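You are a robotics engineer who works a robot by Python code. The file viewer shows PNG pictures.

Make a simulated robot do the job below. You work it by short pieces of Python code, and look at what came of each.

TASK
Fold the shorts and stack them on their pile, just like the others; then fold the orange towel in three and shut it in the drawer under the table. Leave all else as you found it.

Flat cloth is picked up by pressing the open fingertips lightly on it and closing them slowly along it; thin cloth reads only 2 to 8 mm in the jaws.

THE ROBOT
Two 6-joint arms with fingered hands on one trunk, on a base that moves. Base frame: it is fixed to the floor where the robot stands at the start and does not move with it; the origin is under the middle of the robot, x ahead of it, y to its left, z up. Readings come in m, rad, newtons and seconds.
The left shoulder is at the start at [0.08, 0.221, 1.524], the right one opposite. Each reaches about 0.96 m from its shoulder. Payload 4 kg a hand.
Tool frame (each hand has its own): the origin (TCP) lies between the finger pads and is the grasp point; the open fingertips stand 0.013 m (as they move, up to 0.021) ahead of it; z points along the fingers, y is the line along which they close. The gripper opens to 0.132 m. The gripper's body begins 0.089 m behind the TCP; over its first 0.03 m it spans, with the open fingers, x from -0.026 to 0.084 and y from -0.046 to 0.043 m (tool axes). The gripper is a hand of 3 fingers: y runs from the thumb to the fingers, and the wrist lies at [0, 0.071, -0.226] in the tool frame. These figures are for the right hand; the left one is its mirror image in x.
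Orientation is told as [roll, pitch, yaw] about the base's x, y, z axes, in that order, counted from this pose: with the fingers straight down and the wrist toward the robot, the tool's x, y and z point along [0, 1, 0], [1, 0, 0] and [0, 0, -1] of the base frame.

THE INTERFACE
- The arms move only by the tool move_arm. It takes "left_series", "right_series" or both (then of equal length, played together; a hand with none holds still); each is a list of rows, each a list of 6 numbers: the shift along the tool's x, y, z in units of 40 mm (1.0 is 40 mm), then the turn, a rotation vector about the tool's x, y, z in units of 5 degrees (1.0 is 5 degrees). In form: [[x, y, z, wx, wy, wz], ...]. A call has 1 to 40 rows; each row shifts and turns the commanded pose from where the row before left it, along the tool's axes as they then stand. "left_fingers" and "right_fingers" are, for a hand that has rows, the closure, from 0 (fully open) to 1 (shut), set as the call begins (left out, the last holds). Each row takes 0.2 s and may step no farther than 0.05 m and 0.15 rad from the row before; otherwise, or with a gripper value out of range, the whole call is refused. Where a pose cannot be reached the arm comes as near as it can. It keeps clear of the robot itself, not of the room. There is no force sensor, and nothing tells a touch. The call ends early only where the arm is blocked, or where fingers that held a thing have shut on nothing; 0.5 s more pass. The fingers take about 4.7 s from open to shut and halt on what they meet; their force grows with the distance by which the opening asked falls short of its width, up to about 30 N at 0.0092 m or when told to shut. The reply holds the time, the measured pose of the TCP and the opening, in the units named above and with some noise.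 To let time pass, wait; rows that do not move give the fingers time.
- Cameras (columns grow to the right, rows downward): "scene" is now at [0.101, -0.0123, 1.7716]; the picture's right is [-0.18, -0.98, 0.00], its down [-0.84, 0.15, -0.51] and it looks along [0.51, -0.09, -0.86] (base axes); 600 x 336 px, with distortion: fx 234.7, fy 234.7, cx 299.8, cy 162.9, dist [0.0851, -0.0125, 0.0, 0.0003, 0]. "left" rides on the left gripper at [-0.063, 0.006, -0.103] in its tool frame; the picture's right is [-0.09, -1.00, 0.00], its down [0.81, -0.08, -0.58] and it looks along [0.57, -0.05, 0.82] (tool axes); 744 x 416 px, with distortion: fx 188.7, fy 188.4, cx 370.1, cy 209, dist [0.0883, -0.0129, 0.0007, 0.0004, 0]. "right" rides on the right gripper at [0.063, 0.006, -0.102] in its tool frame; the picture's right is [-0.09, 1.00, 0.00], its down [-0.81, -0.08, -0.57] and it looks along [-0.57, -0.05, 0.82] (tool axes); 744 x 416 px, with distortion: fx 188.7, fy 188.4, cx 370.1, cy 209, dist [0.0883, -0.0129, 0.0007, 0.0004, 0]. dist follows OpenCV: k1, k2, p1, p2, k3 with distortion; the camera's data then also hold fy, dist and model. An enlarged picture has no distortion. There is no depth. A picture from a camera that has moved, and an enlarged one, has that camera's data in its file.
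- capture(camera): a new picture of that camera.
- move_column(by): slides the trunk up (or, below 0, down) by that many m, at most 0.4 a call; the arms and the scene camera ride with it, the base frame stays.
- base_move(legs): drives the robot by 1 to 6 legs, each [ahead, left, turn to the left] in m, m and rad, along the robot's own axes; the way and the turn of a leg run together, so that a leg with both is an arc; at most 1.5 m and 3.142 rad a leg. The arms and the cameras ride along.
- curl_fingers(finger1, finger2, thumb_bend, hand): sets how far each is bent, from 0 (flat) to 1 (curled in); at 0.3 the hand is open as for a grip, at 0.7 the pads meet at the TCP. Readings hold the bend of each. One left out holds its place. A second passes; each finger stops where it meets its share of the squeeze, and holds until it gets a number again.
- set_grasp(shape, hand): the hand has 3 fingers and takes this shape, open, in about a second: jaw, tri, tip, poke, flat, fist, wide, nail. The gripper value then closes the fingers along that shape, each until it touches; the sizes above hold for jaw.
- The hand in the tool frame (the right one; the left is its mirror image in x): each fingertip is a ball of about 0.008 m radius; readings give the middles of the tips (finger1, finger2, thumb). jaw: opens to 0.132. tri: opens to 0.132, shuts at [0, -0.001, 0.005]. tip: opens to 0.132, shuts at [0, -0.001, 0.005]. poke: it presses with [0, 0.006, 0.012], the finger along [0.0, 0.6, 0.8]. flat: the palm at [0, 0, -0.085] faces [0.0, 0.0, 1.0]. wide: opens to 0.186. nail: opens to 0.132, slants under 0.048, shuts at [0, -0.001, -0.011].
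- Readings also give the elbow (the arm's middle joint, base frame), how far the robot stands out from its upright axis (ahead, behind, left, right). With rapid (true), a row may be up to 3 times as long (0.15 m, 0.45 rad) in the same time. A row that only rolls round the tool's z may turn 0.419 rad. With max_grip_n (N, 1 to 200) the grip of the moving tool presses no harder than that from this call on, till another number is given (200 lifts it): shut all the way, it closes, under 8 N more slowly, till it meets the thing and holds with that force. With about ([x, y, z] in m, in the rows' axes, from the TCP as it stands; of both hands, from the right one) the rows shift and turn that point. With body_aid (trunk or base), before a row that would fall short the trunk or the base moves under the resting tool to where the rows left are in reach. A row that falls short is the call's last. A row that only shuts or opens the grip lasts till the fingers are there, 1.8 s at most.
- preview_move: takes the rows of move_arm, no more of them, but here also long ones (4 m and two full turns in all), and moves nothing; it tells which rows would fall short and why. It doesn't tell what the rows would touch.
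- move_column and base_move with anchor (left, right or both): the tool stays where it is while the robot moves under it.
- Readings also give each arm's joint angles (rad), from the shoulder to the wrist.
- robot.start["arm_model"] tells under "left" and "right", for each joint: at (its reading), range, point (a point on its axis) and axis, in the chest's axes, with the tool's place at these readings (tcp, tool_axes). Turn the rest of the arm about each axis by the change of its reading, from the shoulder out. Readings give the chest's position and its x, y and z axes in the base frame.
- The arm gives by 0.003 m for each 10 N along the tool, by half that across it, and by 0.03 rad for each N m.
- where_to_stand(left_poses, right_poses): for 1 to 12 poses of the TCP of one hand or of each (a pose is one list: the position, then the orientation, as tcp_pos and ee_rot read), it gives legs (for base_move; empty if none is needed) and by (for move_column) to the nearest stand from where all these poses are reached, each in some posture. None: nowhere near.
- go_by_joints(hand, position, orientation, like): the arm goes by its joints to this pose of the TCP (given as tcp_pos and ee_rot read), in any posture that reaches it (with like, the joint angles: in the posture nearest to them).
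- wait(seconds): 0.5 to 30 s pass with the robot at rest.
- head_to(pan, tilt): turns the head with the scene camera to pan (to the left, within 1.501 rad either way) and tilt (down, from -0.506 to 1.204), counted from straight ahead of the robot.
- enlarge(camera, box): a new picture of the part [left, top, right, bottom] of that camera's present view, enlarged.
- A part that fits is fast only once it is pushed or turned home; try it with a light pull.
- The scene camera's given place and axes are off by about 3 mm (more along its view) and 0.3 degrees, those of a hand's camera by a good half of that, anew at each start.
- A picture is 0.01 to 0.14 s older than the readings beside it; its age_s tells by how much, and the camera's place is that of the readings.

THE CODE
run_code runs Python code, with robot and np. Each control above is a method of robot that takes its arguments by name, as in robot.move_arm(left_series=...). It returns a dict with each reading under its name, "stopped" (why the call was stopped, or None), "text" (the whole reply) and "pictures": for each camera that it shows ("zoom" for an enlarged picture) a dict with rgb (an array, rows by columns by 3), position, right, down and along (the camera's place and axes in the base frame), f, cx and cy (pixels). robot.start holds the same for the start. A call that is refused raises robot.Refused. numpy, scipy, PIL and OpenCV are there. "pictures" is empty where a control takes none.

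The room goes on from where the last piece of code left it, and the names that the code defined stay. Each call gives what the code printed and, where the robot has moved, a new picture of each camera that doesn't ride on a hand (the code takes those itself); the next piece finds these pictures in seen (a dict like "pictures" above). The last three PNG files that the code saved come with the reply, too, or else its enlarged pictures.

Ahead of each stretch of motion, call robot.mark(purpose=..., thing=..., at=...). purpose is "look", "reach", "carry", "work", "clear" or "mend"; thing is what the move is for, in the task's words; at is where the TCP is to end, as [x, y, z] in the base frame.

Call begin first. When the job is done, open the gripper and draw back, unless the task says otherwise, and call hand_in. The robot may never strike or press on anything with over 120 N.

Request:
begin()

```text
The code runs in /workdir/runs/start0.
t: 0.0
left_tcp_pos: [0.4716, 0.1365, 0.8294]
left_ee_rot: [0.0, 0.002, 0.0]
left_opening: 0.1319
left_shape: jaw
left_bend: [0.3, 0.3, 0.3]
left_fingertips: [[-0.0115, 0.0741, 0.0053], [0.0115, 0.0741, 0.005], [0.0005, -0.075, 0.0039]]
left_joint angles: [-0.182, 0.295, 0.0, 1.031, 0.129, -2.011, 0.195]
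left_elbow: [0.223, 0.195, 1.176]
right_tcp_pos: [0.4384, -0.2216, 0.8051]
right_ee_rot: [0.0, 0.0, 0.0]
right_opening: 0.1319
right_shape: jaw
right_bend: [0.3, 0.3, 0.3]
right_fingertips: [[0.0124, 0.0738, 0.0053], [-0.0121, 0.0733, 0.0054], [0.0009, -0.0749, 0.0042]]
right_joint angles: [0.002, 0.192, 0.0, 1.1, -0.002, -1.986, -0.002]
right_elbow: [0.189, -0.221, 1.163]
trunk travel left (down, up): [-0.777, 0.063]
robot x, y, heading: [-0.0032, 0.0014, 0.001]
stands out: [0.6, 0.29, 0.3, 0.29]
chest position: [0.0037, -0.0003, 1.5239]
chest axes: [[1.0, 0.0, -0.0024], [0.0, 1.0, 0.0002], [0.0024, -0.0002, 1.0]]
head pan, tilt: [-0.176, 1.03]
at 0 s; pictures: scene
```

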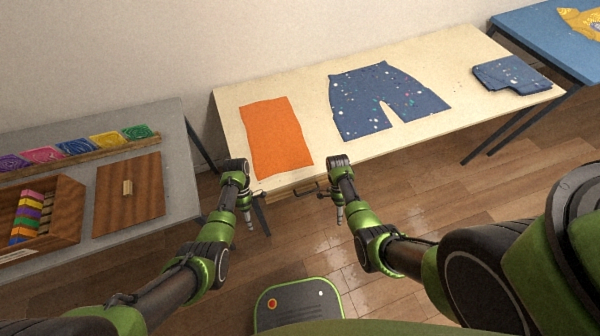

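```python
import numpy as np, cv2
from PIL import Image
S=robot.start
print(S.keys())
print({k:v for k,v in S['pictures']['scene'].items() if k!='rgb'})
print(S['arm_model'])
def show(p,name): Image.fromarray(p['rgb']).save(name)
Z={}
for n,b in dict(pile=[455,40,575,110],shorts=[315,45,465,155],towel=[215,85,355,225]).items():
    r=robot.enlarge(camera='scene',box=b)
    Z[n]=r['pictures']['zoom']
    print({k:v for k,v in Z[n].items() if k!='rgb'},Z[n]['rgb'].shape)
    show(Z[n],n+'.png')
```

```text
dict_keys(['stopped', 'text', 't', 'left_tcp_pos', 'left_ee_rot', 'left_opening', 'left_shape', 'left_bend', 'left_fingertips', 'left_joint angles', 'left_elbow', 'right_tcp_pos', 'right_ee_rot', 'right_opening', 'right_shape', 'right_bend', 'right_fingertips', 'right_joint angles', 'right_elbow', 'trunk travel left (down, up)', 'robot x, y, heading', 'stands out', 'chest position', 'chest axes', 'head pan, tilt', 'pictures', 'arm_model'])
{'position': array([ 0.101 , -0.0123,  1.7716]), 'right': array([-1.761e-01, -9.844e-01,  2.000e-04]), 'down': array([-0.8446,  0.1509, -0.5136]), 'along': array([ 0.5056, -0.0906, -0.858 ]), 'f': 234.7, 'cx': 299.8, 'cy': 162.9, 'fy': 234.7, 'dist': array([ 0.0851, -0.0125,  0.    ,  0.0003,  0.    ]), 'model': 'radial', 'age_s': 0.035}
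{'left': {'at': [-0.18064, 0.29461, 0.0, 1.03079, 0.12846, -2.01114, 0.1946], 'range': [[-1.8675, 1.8675], [-1.15192, 2.16421], [0.0, 0.0], [0.03491, 2.56563], [-2.86234, 2.86234], [-2.00713, 2.00713], [-3.00197, 3.00197]], 'point': [[0.0761, 0.2212, 0.1039], [0.0763, 0.2212, 0.0003], [0.1087, 0.2153, -0.1073], [0.22, 0.195, -0.3472], [0.3155, 0.1775, -0.4104], [0.5376, 0.137, -0.4663], [0.4928, 0.1369, -0.5201]], 'axis': [[-0.0024, 0.0002, 1.0], [-0.1797, -0.9837, -0.0002], [0.0, 0.0, 0.0], [-0.1797, -0.9837, -0.0002], [-0.9548, 0.1744, 0.2406], [-0.148, -0.9812, 0.1241], [0.6401, 0.0006, 0.7683]], 'slides': [False, False, False, False, False, False, False], 'tcp': [0.4677, 0.1369, -0.6922], 'tool_axes': [[-0.0007, 1.0, -0.0002], [1.0, 0.0007, 0.0035], [0.0035, -0.0002, -1.0]]}, 'right': {'at': [0.00175, 0.19164, 0.0, 1.09868, -0.00087, -1.98688, -0.00209], 'range': [[-1.8675, 1.8675], [-1.15192, 2.16421], [0.0, 0.0], [0.03491, 2.56563], [-2.86234, 2.86234], [-2.00713, 2.00713], [-3.00197, 3.00197]], 'point': [[0.0761, -0.2205, 0.104], [0.0763, -0.2205, 0.0004], [0.098, -0.2206, -0.11], [0.1859, -0.2208, -0.3603], [0.2807, -0.221, -0.4268], [0.5043, -0.2214, -0.4906], [0.4596, -0.2213, -0.5444]], 'axis': [[0.0024, -0.0002, -1.0], [-0.0017, -1.0, 0.0002], [0.0, 0.0, 0.0], [-0.0017, -1.0, 0.0002], [0.9616, -0.0017, -0.2745], [-0.0015, -1.0, 0.0011], [-0.6397, 0.0001, -0.7686]], 'slides': [False, False, False, False, False, False, False], 'tcp': [0.4345, -0.2213, -0.7165], 'tool_axes': [[-0.0001, 1.0, 0.0002], [1.0, 0.0, 0.004], [0.004, 0.0002, -1.0]]}}
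{'position': array([ 0.101 , -0.0123,  1.7716]), 'right': array([-1.761e-01, -9.844e-01,  2.000e-04]), 'down': array([-0.8446,  0.1509, -0.5136]), 'along': array([ 0.5056, -0.0906, -0.858 ]), 'f': 1140.9, 'cx': -675.4, 'cy': 568.8, 'age_s': 0.035} (332, 600, 3)
{'position': array([ 0.101 , -0.0123,  1.7716]), 'right': array([-1.761e-01, -9.844e-01,  2.000e-04]), 'down': array([-0.8446,  0.1509, -0.5136]), 'along': array([ 0.5056, -0.0906, -0.858 ]), 'f': 721.4, 'cx': 32.4, 'cy': 355.1, 'age_s': 0.035} (332, 600, 3)
{'position': array([ 0.101 , -0.0123,  1.7716]), 'right': array([-1.761e-01, -9.844e-01,  2.000e-04]), 'down': array([-0.8446,  0.1509, -0.5136]), 'along': array([ 0.5056, -0.0906, -0.858 ]), 'f': 560.8, 'cx': 334.5, 'cy': 184.3, 'age_s': 0.035} (332, 600, 3)
at 0 s; pictures: pile.png, shorts.png, towel.png
```

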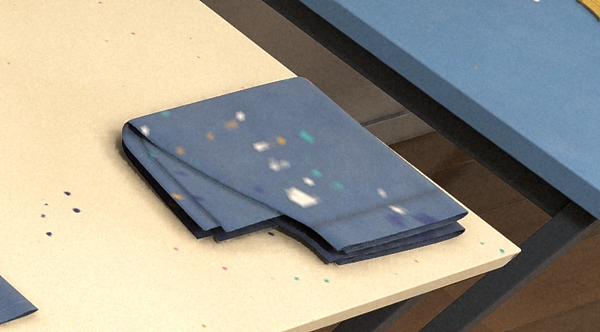

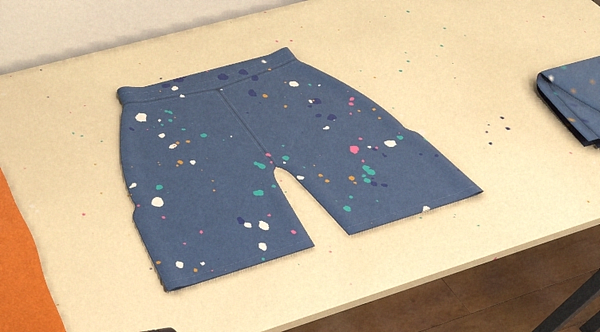

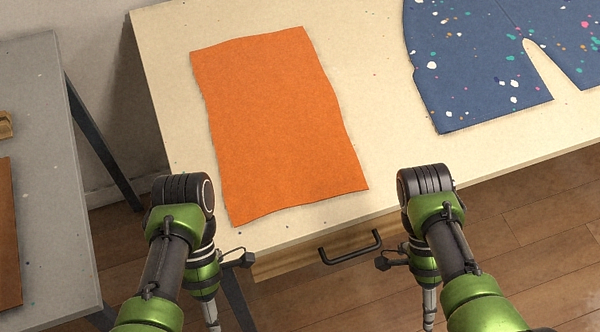

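```python
P={}
for c in ['left','right','scene']:
    P[c]=robot.capture(camera=c)['pictures'][c]
    print({k:v for k,v in P[c].items() if k!='rgb'})
def up(p,name,s=2): Image.fromarray(p['rgb']).resize((p['rgb'].shape[1]*s,p['rgb'].shape[0]*s),Image.LANCZOS).save(name)
up(P['left'],'l.png');up(P['right'],'r.png')
r=robot.enlarge(camera='scene',box=[465,48,560,101]);Z['pile2']=r['pictures']['zoom'];up(Z['pile2'],'p2.png')
print({k:v for k,v in Z['pile2'].items() if k!='rgb'})
```

```text
{'position': array([0.4789, 0.0729, 0.9314]), 'right': array([-0.9956, -0.0939,  0.002 ]), 'down': array([-0.0757,  0.8148,  0.5748]), 'along': array([-0.0556,  0.572 , -0.8183]), 'f': 188.7, 'cx': 370.1, 'cy': 209.0, 'fy': 188.4, 'dist': array([ 0.0883, -0.0129,  0.0007,  0.0004,  0.    ]), 'model': 'radial', 'age_s': 0.027}
{'position': array([ 0.4441, -0.1575,  0.9076]), 'right': array([ 0.9957, -0.0923, -0.0013]), 'down': array([-0.0747, -0.8146,  0.5752]), 'along': array([-0.0541, -0.5726, -0.8181]), 'f': 188.7, 'cx': 370.1, 'cy': 209.0, 'fy': 188.4, 'dist': array([ 0.0883, -0.0129,  0.0007,  0.0004,  0.    ]), 'model': 'radial', 'age_s': 0.034}
{'position': array([ 0.101 , -0.0123,  1.7716]), 'right': array([-1.761e-01, -9.844e-01,  2.000e-04]), 'down': array([-0.8446,  0.1509, -0.5136]), 'along': array([ 0.5056, -0.0906, -0.858 ]), 'f': 234.7, 'cx': 299.8, 'cy': 162.9, 'fy': 234.7, 'dist': array([ 0.0851, -0.0125,  0.    ,  0.0003,  0.    ]), 'model': 'radial', 'age_s': 0.035}
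{'position': array([ 0.101 , -0.0123,  1.7716]), 'right': array([-1.761e-01, -9.844e-01,  2.000e-04]), 'down': array([-0.8446,  0.1509, -0.5136]), 'along': array([ 0.5056, -0.0906, -0.858 ]), 'f': 1498.8, 'cx': -970.8, 'cy': 697.7, 'age_s': 0.035}
at 0 s; pictures: l.png, r.png, p2.png
```

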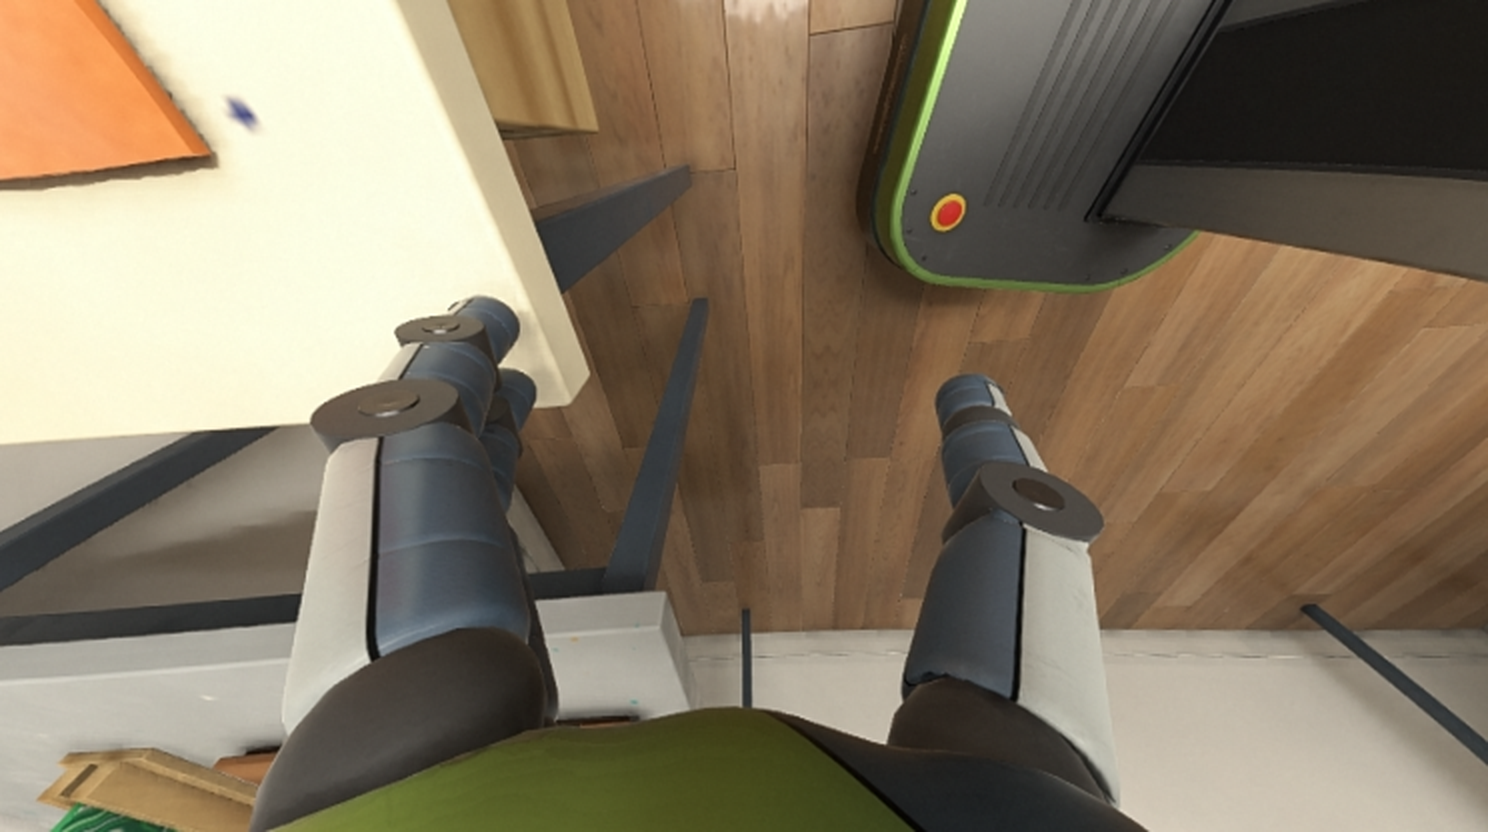

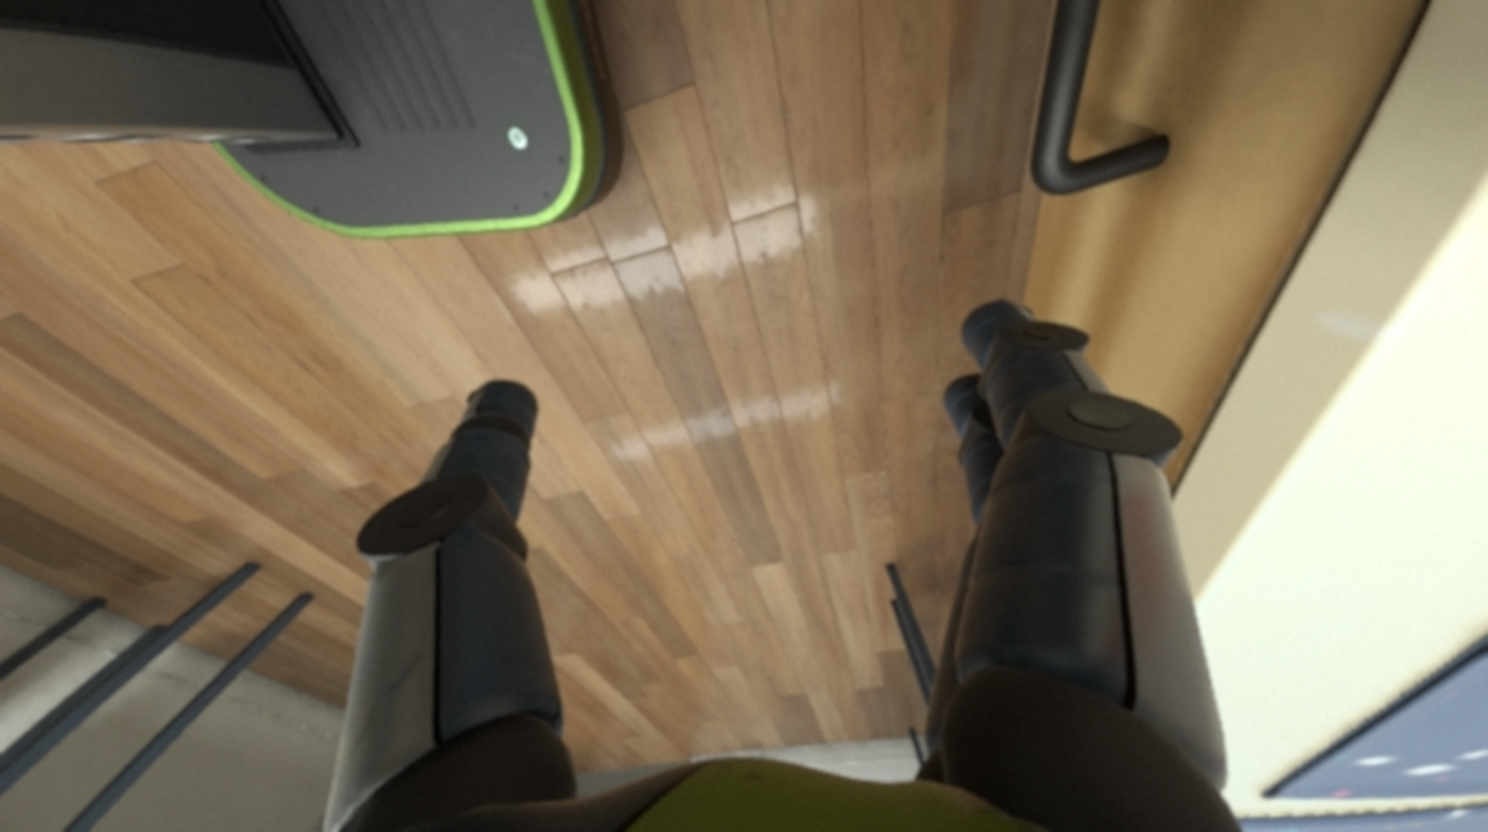

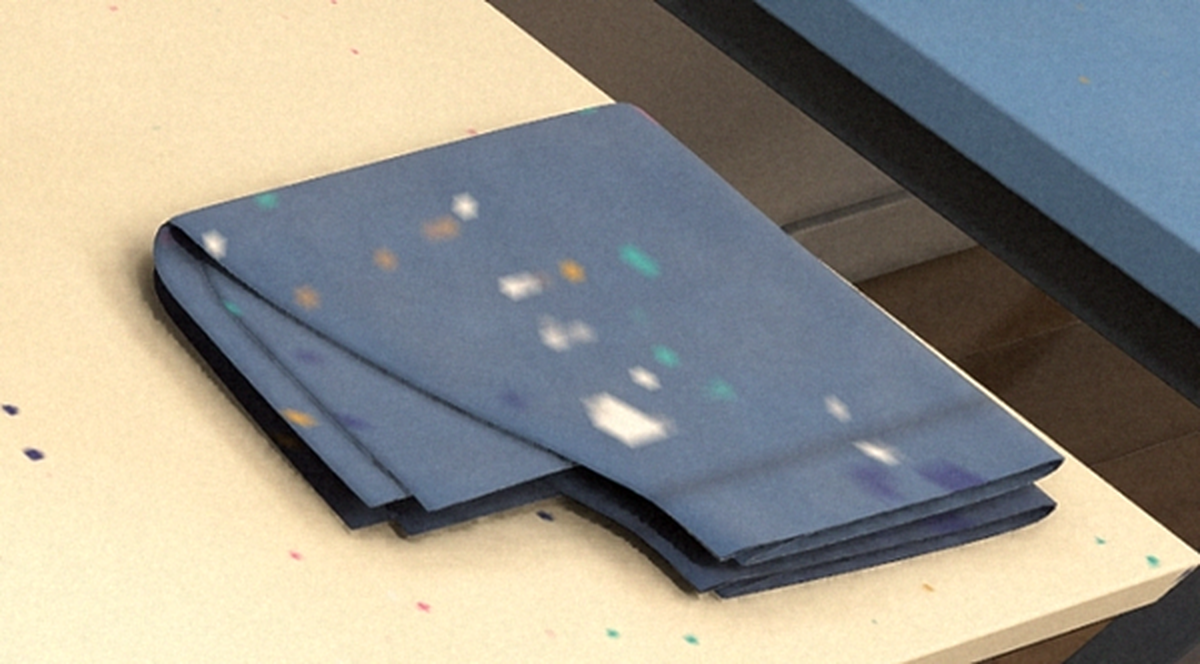

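```python
def ray(p,u,v):
    if 'dist' in p and p['dist'] is not None:
        K=np.array([[p['f'],0,p['cx']],[0,p.get('fy',p['f']),p['cy']],[0,0,1]])
        x,y=cv2.undistortPointsIter(np.array([[[u,v]]],float),K,np.array(p['dist']),None,None,(3,100,1e-9))[0,0]
    else:
        x=(u-p['cx'])/p['f'];y=(v-p['cy'])/p['f']
    d=p['along']+x*p['right']+y*p['down']
    return np.array(p['position']),d/np.linalg.norm(d)
def onz(p,u,v,z):
    o,d=ray(p,u,v); return o+d*(z-o[2])/d[2]
def tri(*obs):
    A=np.zeros((3,3));b=np.zeros(3);rs=[ray(*o) for o in obs]
    for o,d in rs:
        M=np.eye(3)-np.outer(d,d);A+=M;b+=M@o
    X=np.linalg.solve(A,b)
    return X,[round(float(np.linalg.norm(np.cross(X-o,d))),4) for o,d in rs]
def proj(p,X):
    X=np.atleast_2d(X)-p['position']
    c=np.stack([X@p['right'],X@p['down'],X@p['along']],1)
    x=c[:,0]/c[:,2];y=c[:,1]/c[:,2]
    if 'dist' in p:
        k1,k2,p1,p2,k3=p['dist'];r2=x*x+y*y;s=1+k1*r2+k2*r2*r2+k3*r2**3
        x,y=x*s+2*p1*x*y+p2*(r2+2*x*x),y*s+p1*(r2+2*y*y)+2*p2*x*y
    return np.stack([p['f']*x+p['cx'],p.get('fy',p['f'])*y+p['cy']],1)
np.set_printoptions(precision=4,suppress=True)
print('towel corner',tri((P['left'],106.5,78),(Z['towel'],233.5,227)))
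print('spot',tri((P['left'],120,56),(Z['towel'],247,227.5)))
r=robot.enlarge(camera='scene',box=[240,160,340,216]);Z['dr']=r['pictures']['zoom'];up(Z['dr'],'dr.png')
up(Z['towel'],'t.png')
```

```text
towel corner (array([0.6101, 0.0929, 0.806 ]), [0.0005, 0.0005])
spot (array([0.6141, 0.0765, 0.7885]), [0.007, 0.007])
at 0 s; pictures: dr.png, t.png
```

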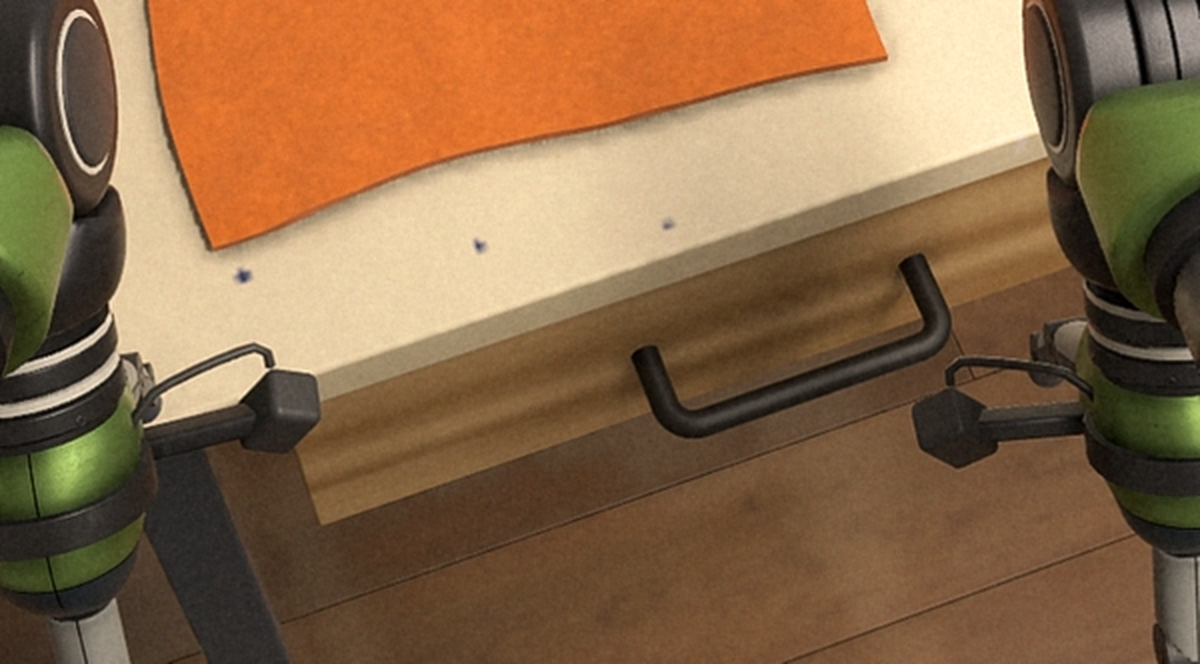

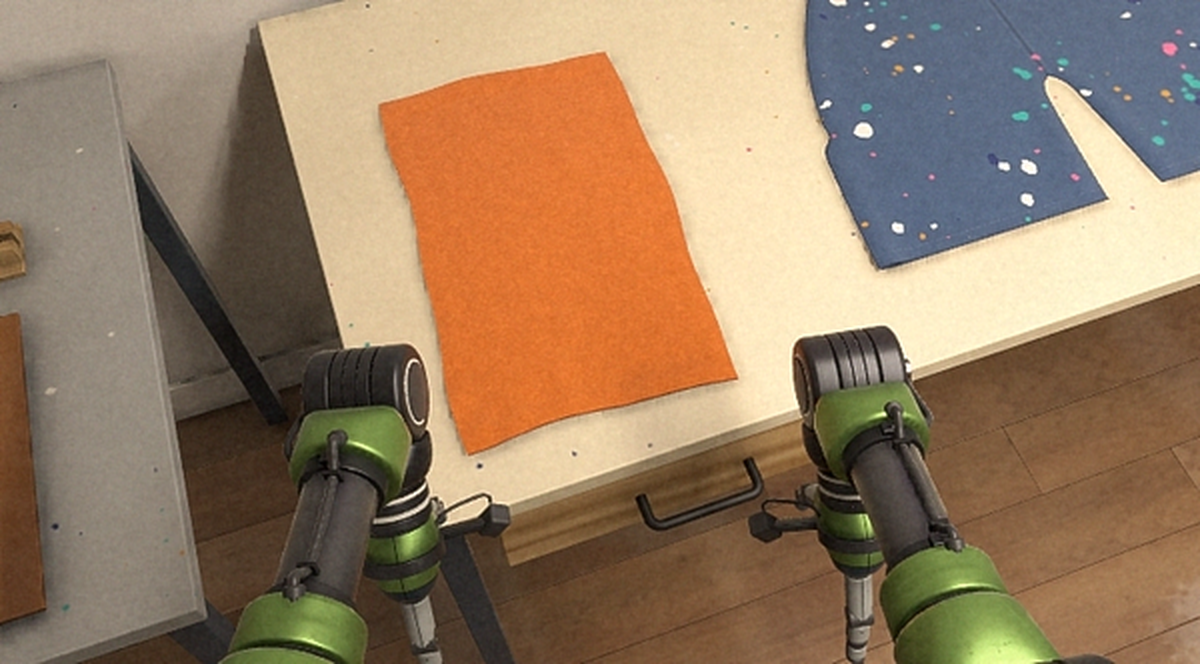

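```python
print('spot',tri((P['left'],120.5,56),(Z['dr'],121.3,137.5)))
print('towel corner',tri((P['left'],107,79),(Z['dr'],106.3,125)))
print('handle base R',tri((P['right'],582,74),(Z['dr'],456,130)))
print('handle bend R',tri((P['right'],526,88),(Z['dr'],469,167)))
print('drawer bottom left',tri((P['left'],299,65.5),(Z['dr'],161,262)))
print('shorts corner',tri((P['right'],632,397.5),(Z['shorts'],165,292)))
def topview(p,z,x0,x1,y0,y1,res=0.001,grid=0.05,name=None):
    xs=np.arange(x1,x0,-res);ys=np.arange(y1,y0,-res)
    X,Y=np.meshgrid(xs,ys,indexing='ij')
    uv=proj(p,np.stack([X.ravel(),Y.ravel(),np.full(X.size,z)],1)).astype(np.float32)
    im=cv2.remap(p['rgb'],uv[:,0].reshape(X.shape),uv[:,1].reshape(X.shape),cv2.INTER_CUBIC)
    if grid:
        ov=im.copy()
        for x in np.arange(np.ceil(x0/grid)*grid,x1,grid):
            r=int(round((x1-x)/res));cv2.line(ov,(0,r),(im.shape[1],r),(0,255,0),1);cv2.putText(im,'%.2f'%x,(2,r-2),0,0.4,(255,0,0),1);cv2.putText(ov,'%.2f'%x,(2,r-2),0,0.4,(255,0,0),1)
        for y in np.arange(np.ceil(y0/grid)*grid,y1,grid):
            c=int(round((y1-y)/res));cv2.line(ov,(c,0),(c,im.shape[0]),(0,255,0),1);cv2.putText(im,'%.2f'%y,(c+2,12),0,0.4,(255,0,0),1);cv2.putText(ov,'%.2f'%y,(c+2,12),0,0.4,(255,0,0),1)
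        im=cv2.addWeighted(im,0.7,ov,0.3,0)
    if name: Image.fromarray(im).save(name)
    return im
topview(P['scene'],0.803,0.35,1.35,-1.7,0.35,res=0.0015,grid=0.1,name='top.png')
topview(Z['shorts'],0.806,0.5,1.2,-0.95,-0.2,res=0.0008,name='top_s.png')
topview(Z['pile2'],0.825,0.5,0.95,-1.45,-0.95,res=0.0006,name='top_p.png');
```

```text
spot (array([0.5938, 0.0821, 0.8105]), [0.0003, 0.0003])
towel corner (array([0.6075, 0.0926, 0.8086]), [0.0003, 0.0003])
handle base R (array([ 0.5892, -0.1796,  0.7369]), [0.0027, 0.0027])
handle bend R (array([ 0.552, -0.182,  0.743]), [0.0026, 0.0026])
drawer bottom left (array([0.5724, 0.078 , 0.6046]), [0.0014, 0.0014])
shorts corner (array([ 0.6527, -0.3469,  0.8762]), [0.0507, 0.0507])
at 0 s; pictures: top.png, top_s.png, top_p.png
```

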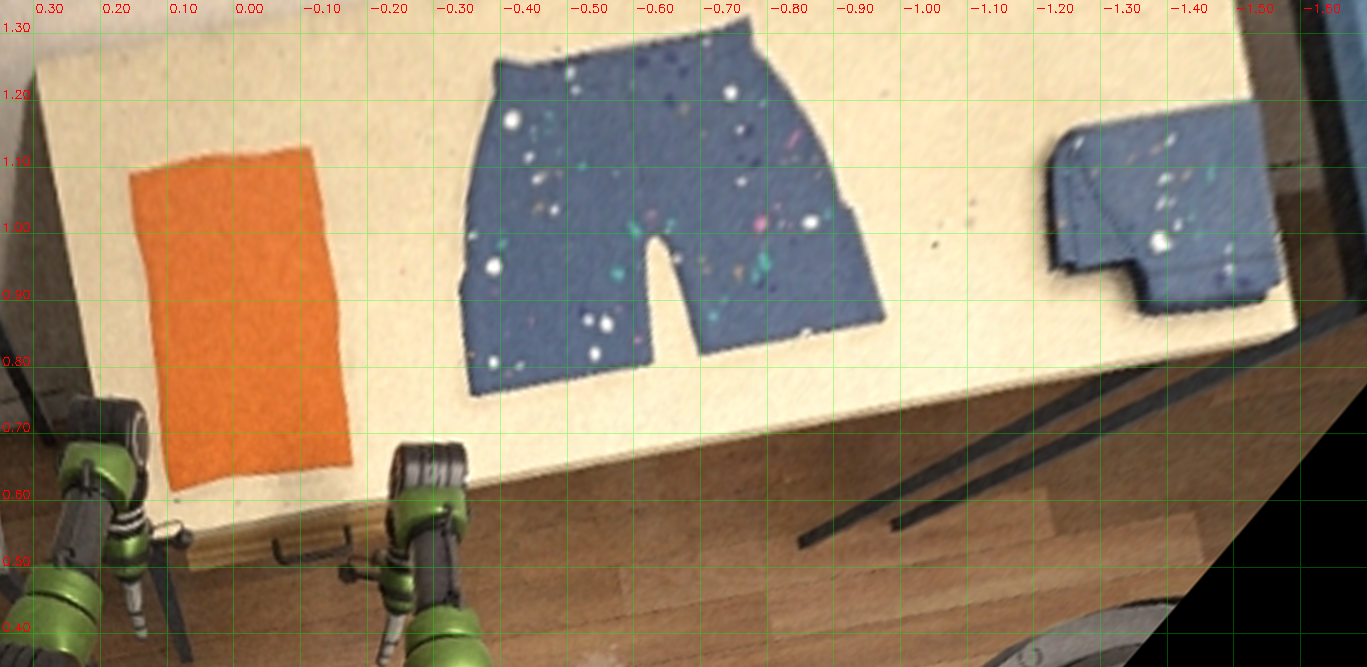

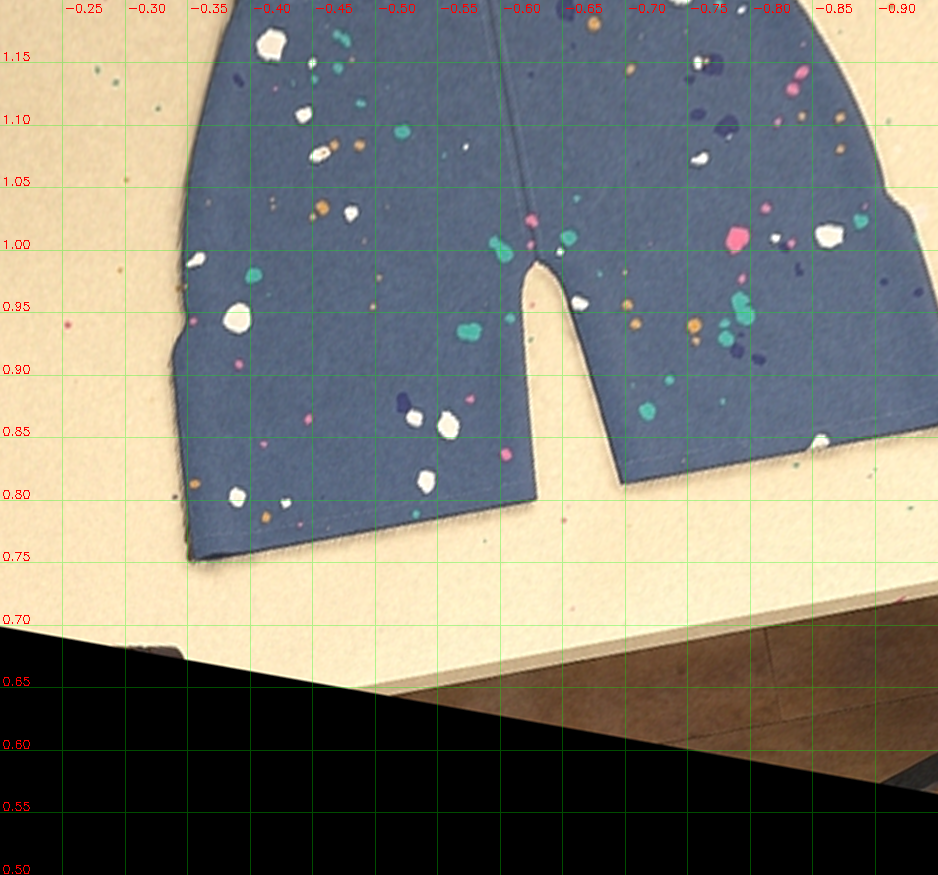

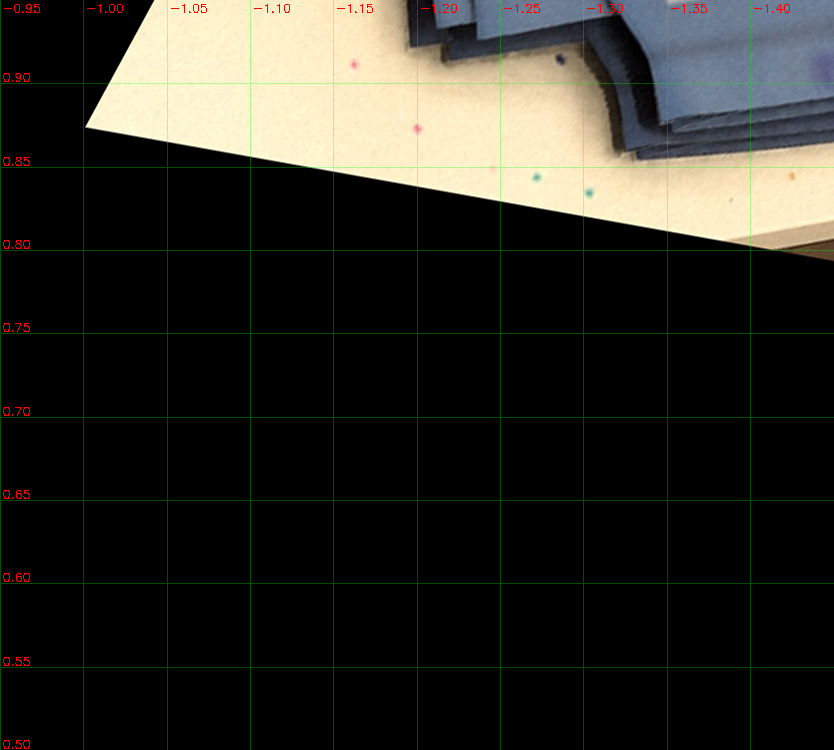

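```python
ZT=0.809
a=onz(Z['dr'],165,187,ZT);b=onz(Z['pile2'],598,282,ZT);c=onz(Z['shorts'],400,279,ZT)
print(a,b,c)
TH=np.arctan2(b[0]-a[0],a[1]-b[1]);print(np.degrees(TH))
RT=np.array([[np.cos(TH),-np.sin(TH),0],[np.sin(TH),np.cos(TH),0],[0,0,1]])
def W(u,v,z): return RT@np.array([u,v,z])
def T(X): return RT.T@np.array(X)
print(T(a),T(b),T(c))
def tview(p,z,u0,u1,v0,v1,res=0.001,grid=0.05,name=None):
    q=dict(p)
    for k in ['position','right','down','along']: q[k]=RT.T@p[k]
    return topview(q,z,u0,u1,v0,v1,res,grid,name)
tview(P['scene'],ZT,0.35,1.35,-1.8,0.25,res=0.0015,grid=0.1,name='top.png')
tview(Z['shorts'],ZT+0.003,0.5,1.25,-1.2,-0.4,res=0.0008,name='top_s.png')
tview(Z['pile2'],ZT+0.03,0.5,0.95,-1.75,-1.3,res=0.0006,name='top_p.png');
```

```text
[0.5478 0.054  0.809 ] [ 0.8485 -1.5771  0.809 ] [ 0.7058 -0.7407  0.809 ]
10.448872471813988
[ 0.5485 -0.0462  0.809 ] [ 0.5485 -1.7048  0.809 ] [ 0.5598 -0.8564  0.809 ]
at 0 s; pictures: top.png, top_s.png, top_p.png
```

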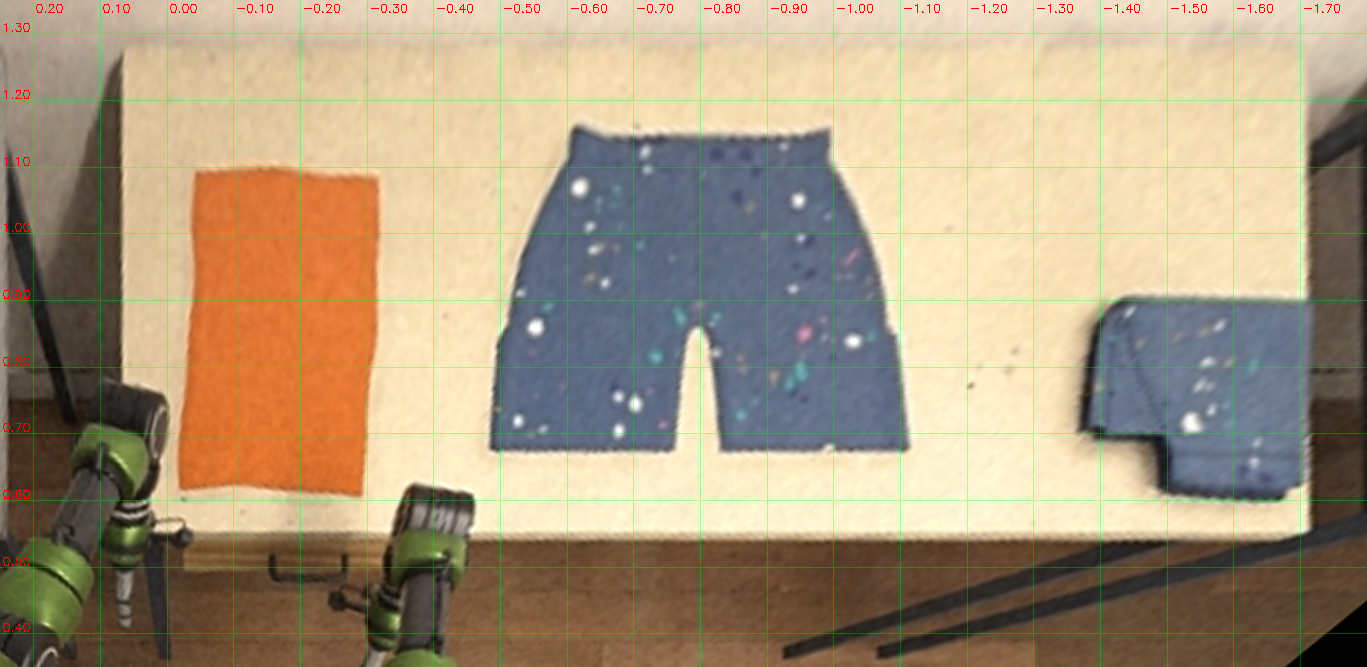

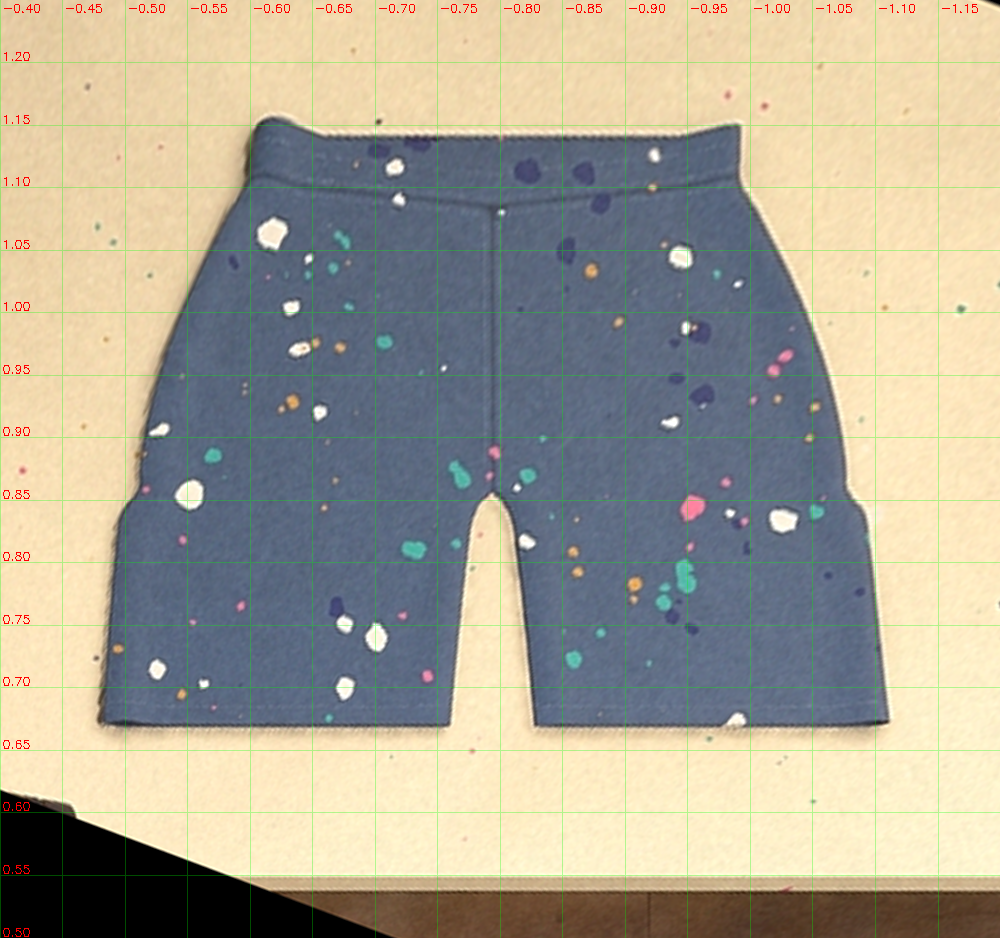

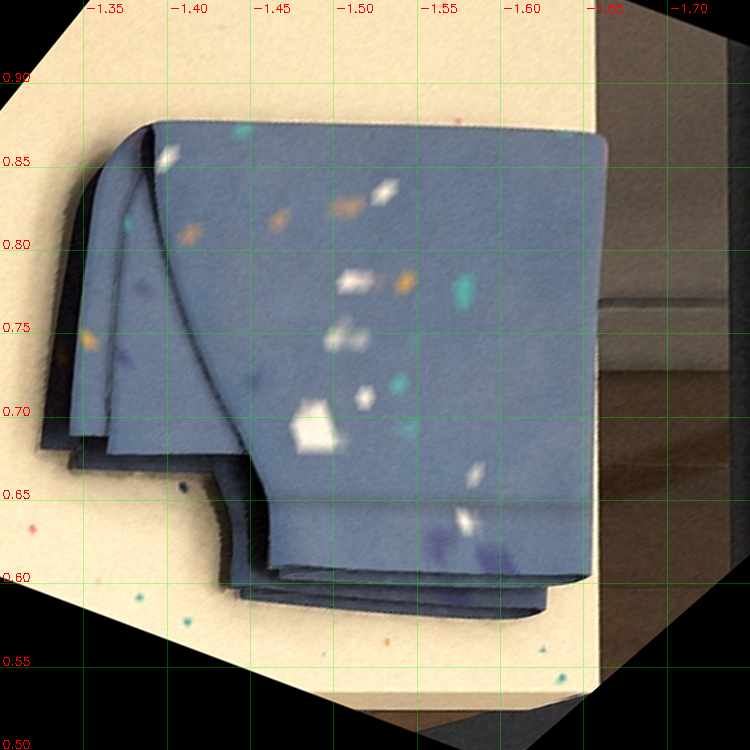

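```python
from scipy.spatial.transform import Rotation as Rot, Slerp
from scipy.optimize import least_squares
btn,e=tri((P['scene'],272,303.3),(P['left'],474,106));print('button',btn,e)
print('col base L',onz(P['left'],548,109,btn[2]-0.015),'R',onz(P['right'],177,72,btn[2]-0.015))
# column's front edges
for cam,pts in (('left',[(565,82),(650,86),(740,91),(740,139),(610,0)]),('right',[(165,62),(100,66),(2,67),(2,14),(150,30),(135,2)])):
    for q in pts:
        o,d=ray(P[cam],*q);print(cam,q,[ (o+d*(z-o[2])/d[2])[:2] for z in (0.3,0.5,0.7)])
AM=S['arm_model']
R0=np.array([[0,1,0],[1,0,0],[0,0,-1.]])
def Rof(rpy): return Rot.from_euler('xyz',rpy).as_matrix()@R0
def rpyof(R): return Rot.from_matrix(R@R0.T).as_euler('xyz')
def fk(h,q,full=False):
    m=AM[h];R=np.eye(3);t=np.zeros(3);pts=[]
    for i in range(7):
        a=np.array(m['axis'][i]);p=np.array(m['point'][i])
        pts.append(R@p+t)
        if i==2: continue
        Ri=Rot.from_rotvec(a/np.linalg.norm(a)*(q[i]-m['at'][i])).as_matrix()
        t=R@(p-Ri@p)+t;R=R@Ri
    X=R@np.array(m['tcp'])+t;Rr=R@np.array(m['tool_axes']).T
    return (X,Rr,pts) if full else (X,Rr)
idx=[0,1,3,4,5,6]
def ik(h,X,R,q0):
    rg=np.array(AM[h]['range'])[idx]
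    def f(x):
        q=np.zeros(7);q[idx]=x;Xa,Ra=fk(h,q)
        return np.r_[Xa-X,0.2*Rot.from_matrix(Ra@R.T).as_rotvec()]
    x0=np.clip(np.array(q0)[idx],rg[:,0]+1e-3,rg[:,1]-1e-3)
    s=least_squares(f,x0,bounds=(rg[:,0],rg[:,1]),xtol=1e-6,ftol=1e-8,max_nfev=40)
    q=np.zeros(7);q[idx]=s.x
    return q,np.linalg.norm(s.fun),min(np.min(s.x-rg[:,0]),np.min(rg[:,1]-s.x))
print(fk('right',S['right_joint angles']))
import time;t0=time.time();print(ik('right',np.array([0.6,-0.2,-0.6]),Rof([0,0,1.57]),S['right_joint angles']),time.time()-t0)
```

```text
button [0.1467 0.1328 0.2442] [0.001, 0.001]
col base L [-0.0891  0.1286  0.2292] R [-0.0858 -0.1254  0.2292]
left (565, 82) [array([-0.0332,  0.0618]), array([0.129 , 0.0653]), array([0.2912, 0.0688])]
left (650, 86) [array([-0.2467,  0.0596]), array([-0.0168,  0.0638]), array([0.213, 0.068])]
left (740, 91) [array([-0.4769,  0.0546]), array([-0.1741,  0.0604]), array([0.1286, 0.0662])]
left (740, 139) [array([-0.6099,  0.1657]), array([-0.265 ,  0.1363]), array([0.0799, 0.1069])]
left (610, 0) [array([-0.0237, -0.0794]), array([ 0.1355, -0.0312]), array([0.2947, 0.0171])]
right (165, 62) [array([-0.0444, -0.1095]), array([ 0.1164, -0.1253]), array([ 0.2772, -0.1411])]
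right (100, 66) [array([-0.1965, -0.1095]), array([ 0.0144, -0.1253]), array([ 0.2252, -0.1411])]
right (2, 67) [array([-0.4191, -0.0963]), array([-0.135 , -0.1164]), array([ 0.1492, -0.1366])]
right (2, 14) [array([-0.3202, -0.0115]), array([-0.0686, -0.0595]), array([ 0.183 , -0.1076])]
right (150, 30) [array([-0.0355, -0.056 ]), array([ 0.1224, -0.0894]), array([ 0.2802, -0.1228])]
right (135, 2) [array([-0.0328, -0.0148]), array([ 0.1242, -0.0618]), array([ 0.2811, -0.1087])]
(array([ 0.4354, -0.2217, -0.7161]), array([[-0.0001,  1.    ,  0.0066],
       [ 1.    , -0.    , -0.0009],
       [-0.0009,  0.0066, -1.    ]]))
(array([-0.1729,  0.4285,  0.    ,  1.105 , -0.6878, -1.6551, -1.4149]), np.float64(2.2885194879145404e-08), np.float64(0.35199459102267894)) 0.05765652656555176
at 0 s; pictures: none, as the robot has not moved
```

```python
for n,b in dict(sa=[325,100,425,156],sb=[320,50,420,106]).items():
    Z[n]=robot.enlarge(camera='scene',box=b)['pictures']['zoom'];up(Z[n],n+'.png')
Z['sc']=robot.enlarge(camera='right',box=[600,300,744,416])['pictures']['zoom'];up(Z['sc'],'sc.png',1)
```

```text
at 0 s; pictures: sa.png, sb.png, sc.png
```

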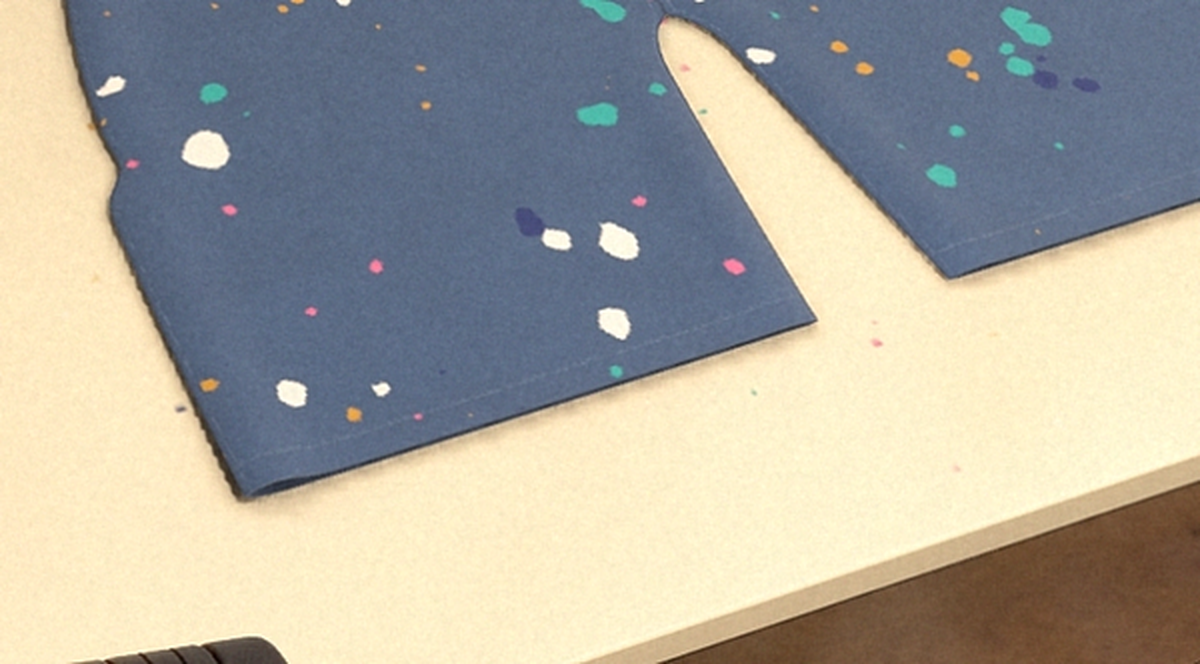

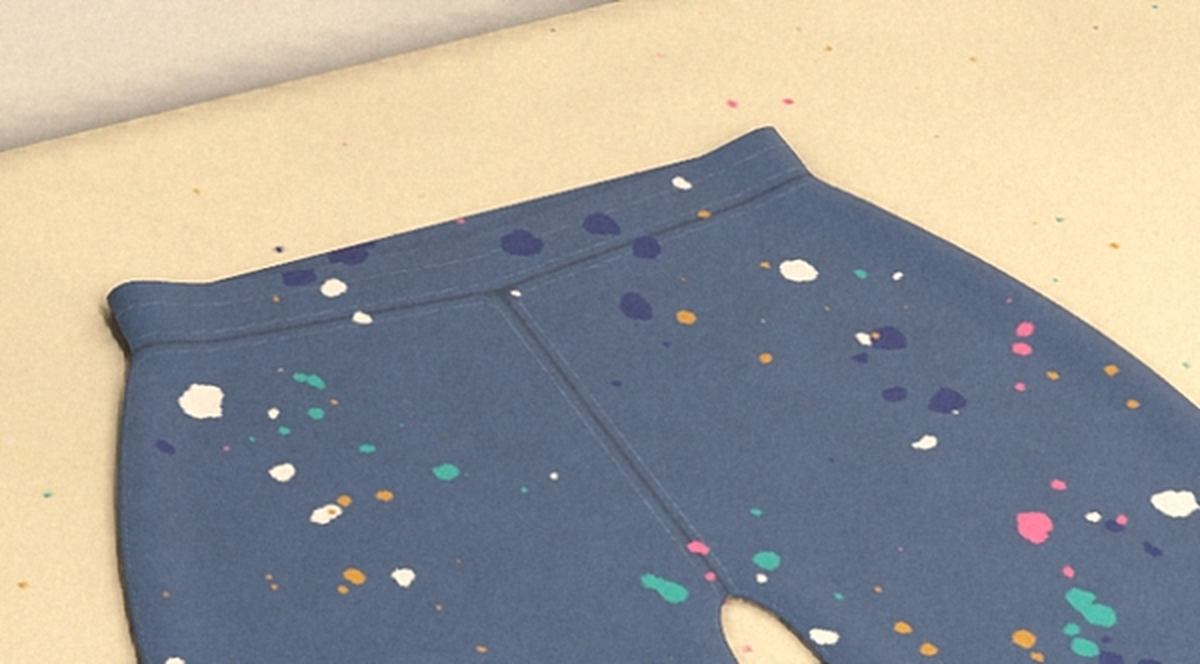

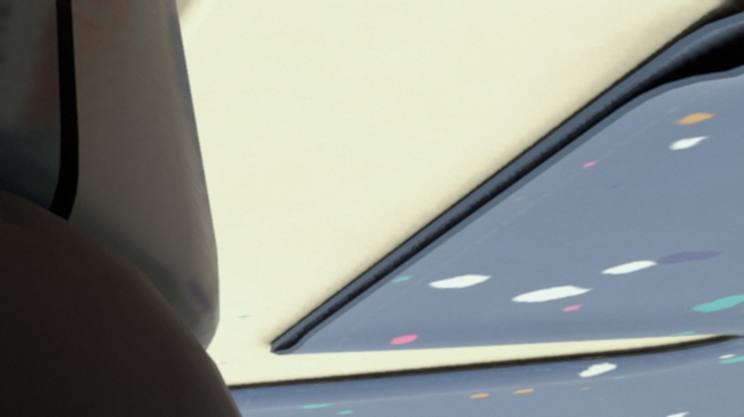

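```python
print('hem corner',tri((Z['sc'],275,350),(Z['sa'],408.5,161)))
def Rz(a): return Rot.from_euler('z',a).as_matrix()
def Rx(a): return Rot.from_euler('x',a).as_matrix()
def Ry(a): return Rot.from_euler('y',a).as_matrix()
d2r=np.pi/180
# closed-form-ish fast IK: position of wrist by 3 joints, then wrist by least squares
def tochest(st,X,R):
    bu,bv,hd,zc=st
    return Rz(-hd)@(np.array(X)-[bu,bv,zc]),Rz(-hd)@R
def track(h,st,poses,q0=None):
    seeds=[q0] if q0 is not None else None
    best=None
    if seeds is None:
        X,R=tochest(st,*poses[0]);yw=rpyof(R)[2]
        seeds=[[0,0.6,0,1.0,0,-1.7,np.clip(-yw,-2.8,2.8)]]
    for q in seeds:
        out=[];m=9
        for X,R in poses:
            q,e,mg=ik(h,*tochest(st,X,R),q);out.append(q);m=min(m,mg if e<1e-3 else -e*10)
        if best is None or m>best[0]: best=(m,out)
    return best
zg=ZT+0.015
def f1poses(u,v0,v1,yaw,tilt):
    R=Rz(yaw*d2r)@R0
    return [((u,v0,zg),R),((u,(v0+v1)/2,zg+abs(v1-v0)/2*0.75),Rx(tilt/2*d2r)@R),((u,v1,zg+0.015),Rx(tilt*d2r)@R)]
print(Rx(-40*d2r)@R0[:,2])
for zc in (1.35,1.45):
  for bu in (0.40,0.48):
    for h in ('left','right'):
      for bv in (-0.65,-0.8,-0.95):
        st=(bu,bv,0,zc)
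        print(zc,bu,bv,h,'far',[round(track(h,st,f1poses(1.10,-0.98,-0.61,y,-40))[0],2) for y in (90,-90)],'near',[round(track(h,st,f1poses(0.715,-1.09,-0.5,y,-40))[0],2) for y in (90,-90)])
```

```text
hem corner (array([ 0.8066, -0.6302,  0.8019]), [0.0049, 0.0049])
[ 0.     -0.6428 -0.766 ]
1.35 0.4 -0.65 left far [np.float64(-0.91), np.float64(-1.42)] near [np.float64(-0.12), np.float64(-2.28)]
1.35 0.4 -0.8 left far [np.float64(-0.33), np.float64(-0.78)] near [np.float64(-0.94), np.float64(-2.86)]
1.35 0.4 -0.95 left far [np.float64(-0.5), np.float64(-0.28)] near [np.float64(-1.46), np.float64(-1.18)]
1.35 0.4 -0.65 right far [np.float64(-0.93), np.float64(-0.35)] near [np.float64(-1.14), np.float64(-0.93)]
1.35 0.4 -0.8 right far [np.float64(-1.51), np.float64(-0.87)] near [np.float64(-1.64), np.float64(-0.64)]
1.35 0.4 -0.95 right far [np.float64(-2.19), np.float64(-1.52)] near [np.float64(-1.9), np.float64(-0.84)]
1.35 0.48 -0.65 left far [np.float64(-0.47), np.float64(-1.06)] near [np.float64(-0.37), np.float64(-2.62)]
1.35 0.48 -0.8 left far [np.float64(0.17), np.float64(-0.77)] near [np.float64(-1.26), np.float64(-3.33)]
1.35 0.48 -0.95 left far [np.float64(-0.11), np.float64(-0.24)] near [np.float64(-1.81), np.float64(-1.46)]
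1.35 0.48 -0.65 right far [np.float64(-0.57), np.float64(-0.03)] near [np.float64(-1.53), np.float64(-1.17)]
1.35 0.48 -0.8 right far [np.float64(-1.18), np.float64(-0.49)] near [np.float64(-2.01), np.float64(-0.65)]
1.35 0.48 -0.95 right far [np.float64(-1.89), np.float64(-1.17)] near [np.float64(-2.21), np.float64(-0.71)]
1.45 0.4 -0.65 left far [np.float64(-1.29), np.float64(-1.74)] near [np.float64(-2.24), np.float64(-1.8)]
1.45 0.4 -0.8 left far [np.float64(-0.69), np.float64(-1.1)] near [np.float64(-0.72), np.float64(-2.44)]
1.45 0.4 -0.95 left far [np.float64(-0.85), np.float64(-0.6)] near [np.float64(-0.5), np.float64(-0.47)]
1.45 0.4 -0.65 right far [np.float64(-1.25), np.float64(-0.65)] near [np.float64(-0.94), np.float64(-0.24)]
1.45 0.4 -0.8 right far [np.float64(-1.81), np.float64(-1.16)] near [np.float64(-1.49), np.float64(-0.29)]
1.45 0.4 -0.95 right far [np.float64(-2.48), np.float64(-1.82)] near [np.float64(-1.99), np.float64(-1.12)]
1.45 0.48 -0.65 left far [np.float64(-0.85), np.float64(-1.37)] near [np.float64(-2.59), np.float64(-2.08)]
1.45 0.48 -0.8 left far [np.float64(-0.23), np.float64(-0.7)] near [np.float64(-1.02), np.float64(-2.83)]
1.45 0.48 -0.95 left far [np.float64(-0.47), np.float64(-0.77)] near [np.float64(-1.44), np.float64(-0.59)]
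1.45 0.48 -0.65 right far [np.float64(-0.91), np.float64(-0.24)] near [np.float64(-1.14), np.float64(-0.36)]
1.45 0.48 -0.8 right far [np.float64(-1.49), np.float64(-0.78)] near [np.float64(-1.74), np.float64(-0.15)]
1.45 0.48 -0.95 right far [np.float64(-2.17), np.float64(-1.46)] near [np.float64(-1.99), np.float64(-1.0)]
at 0 s; pictures: none, as the robot has not moved
```

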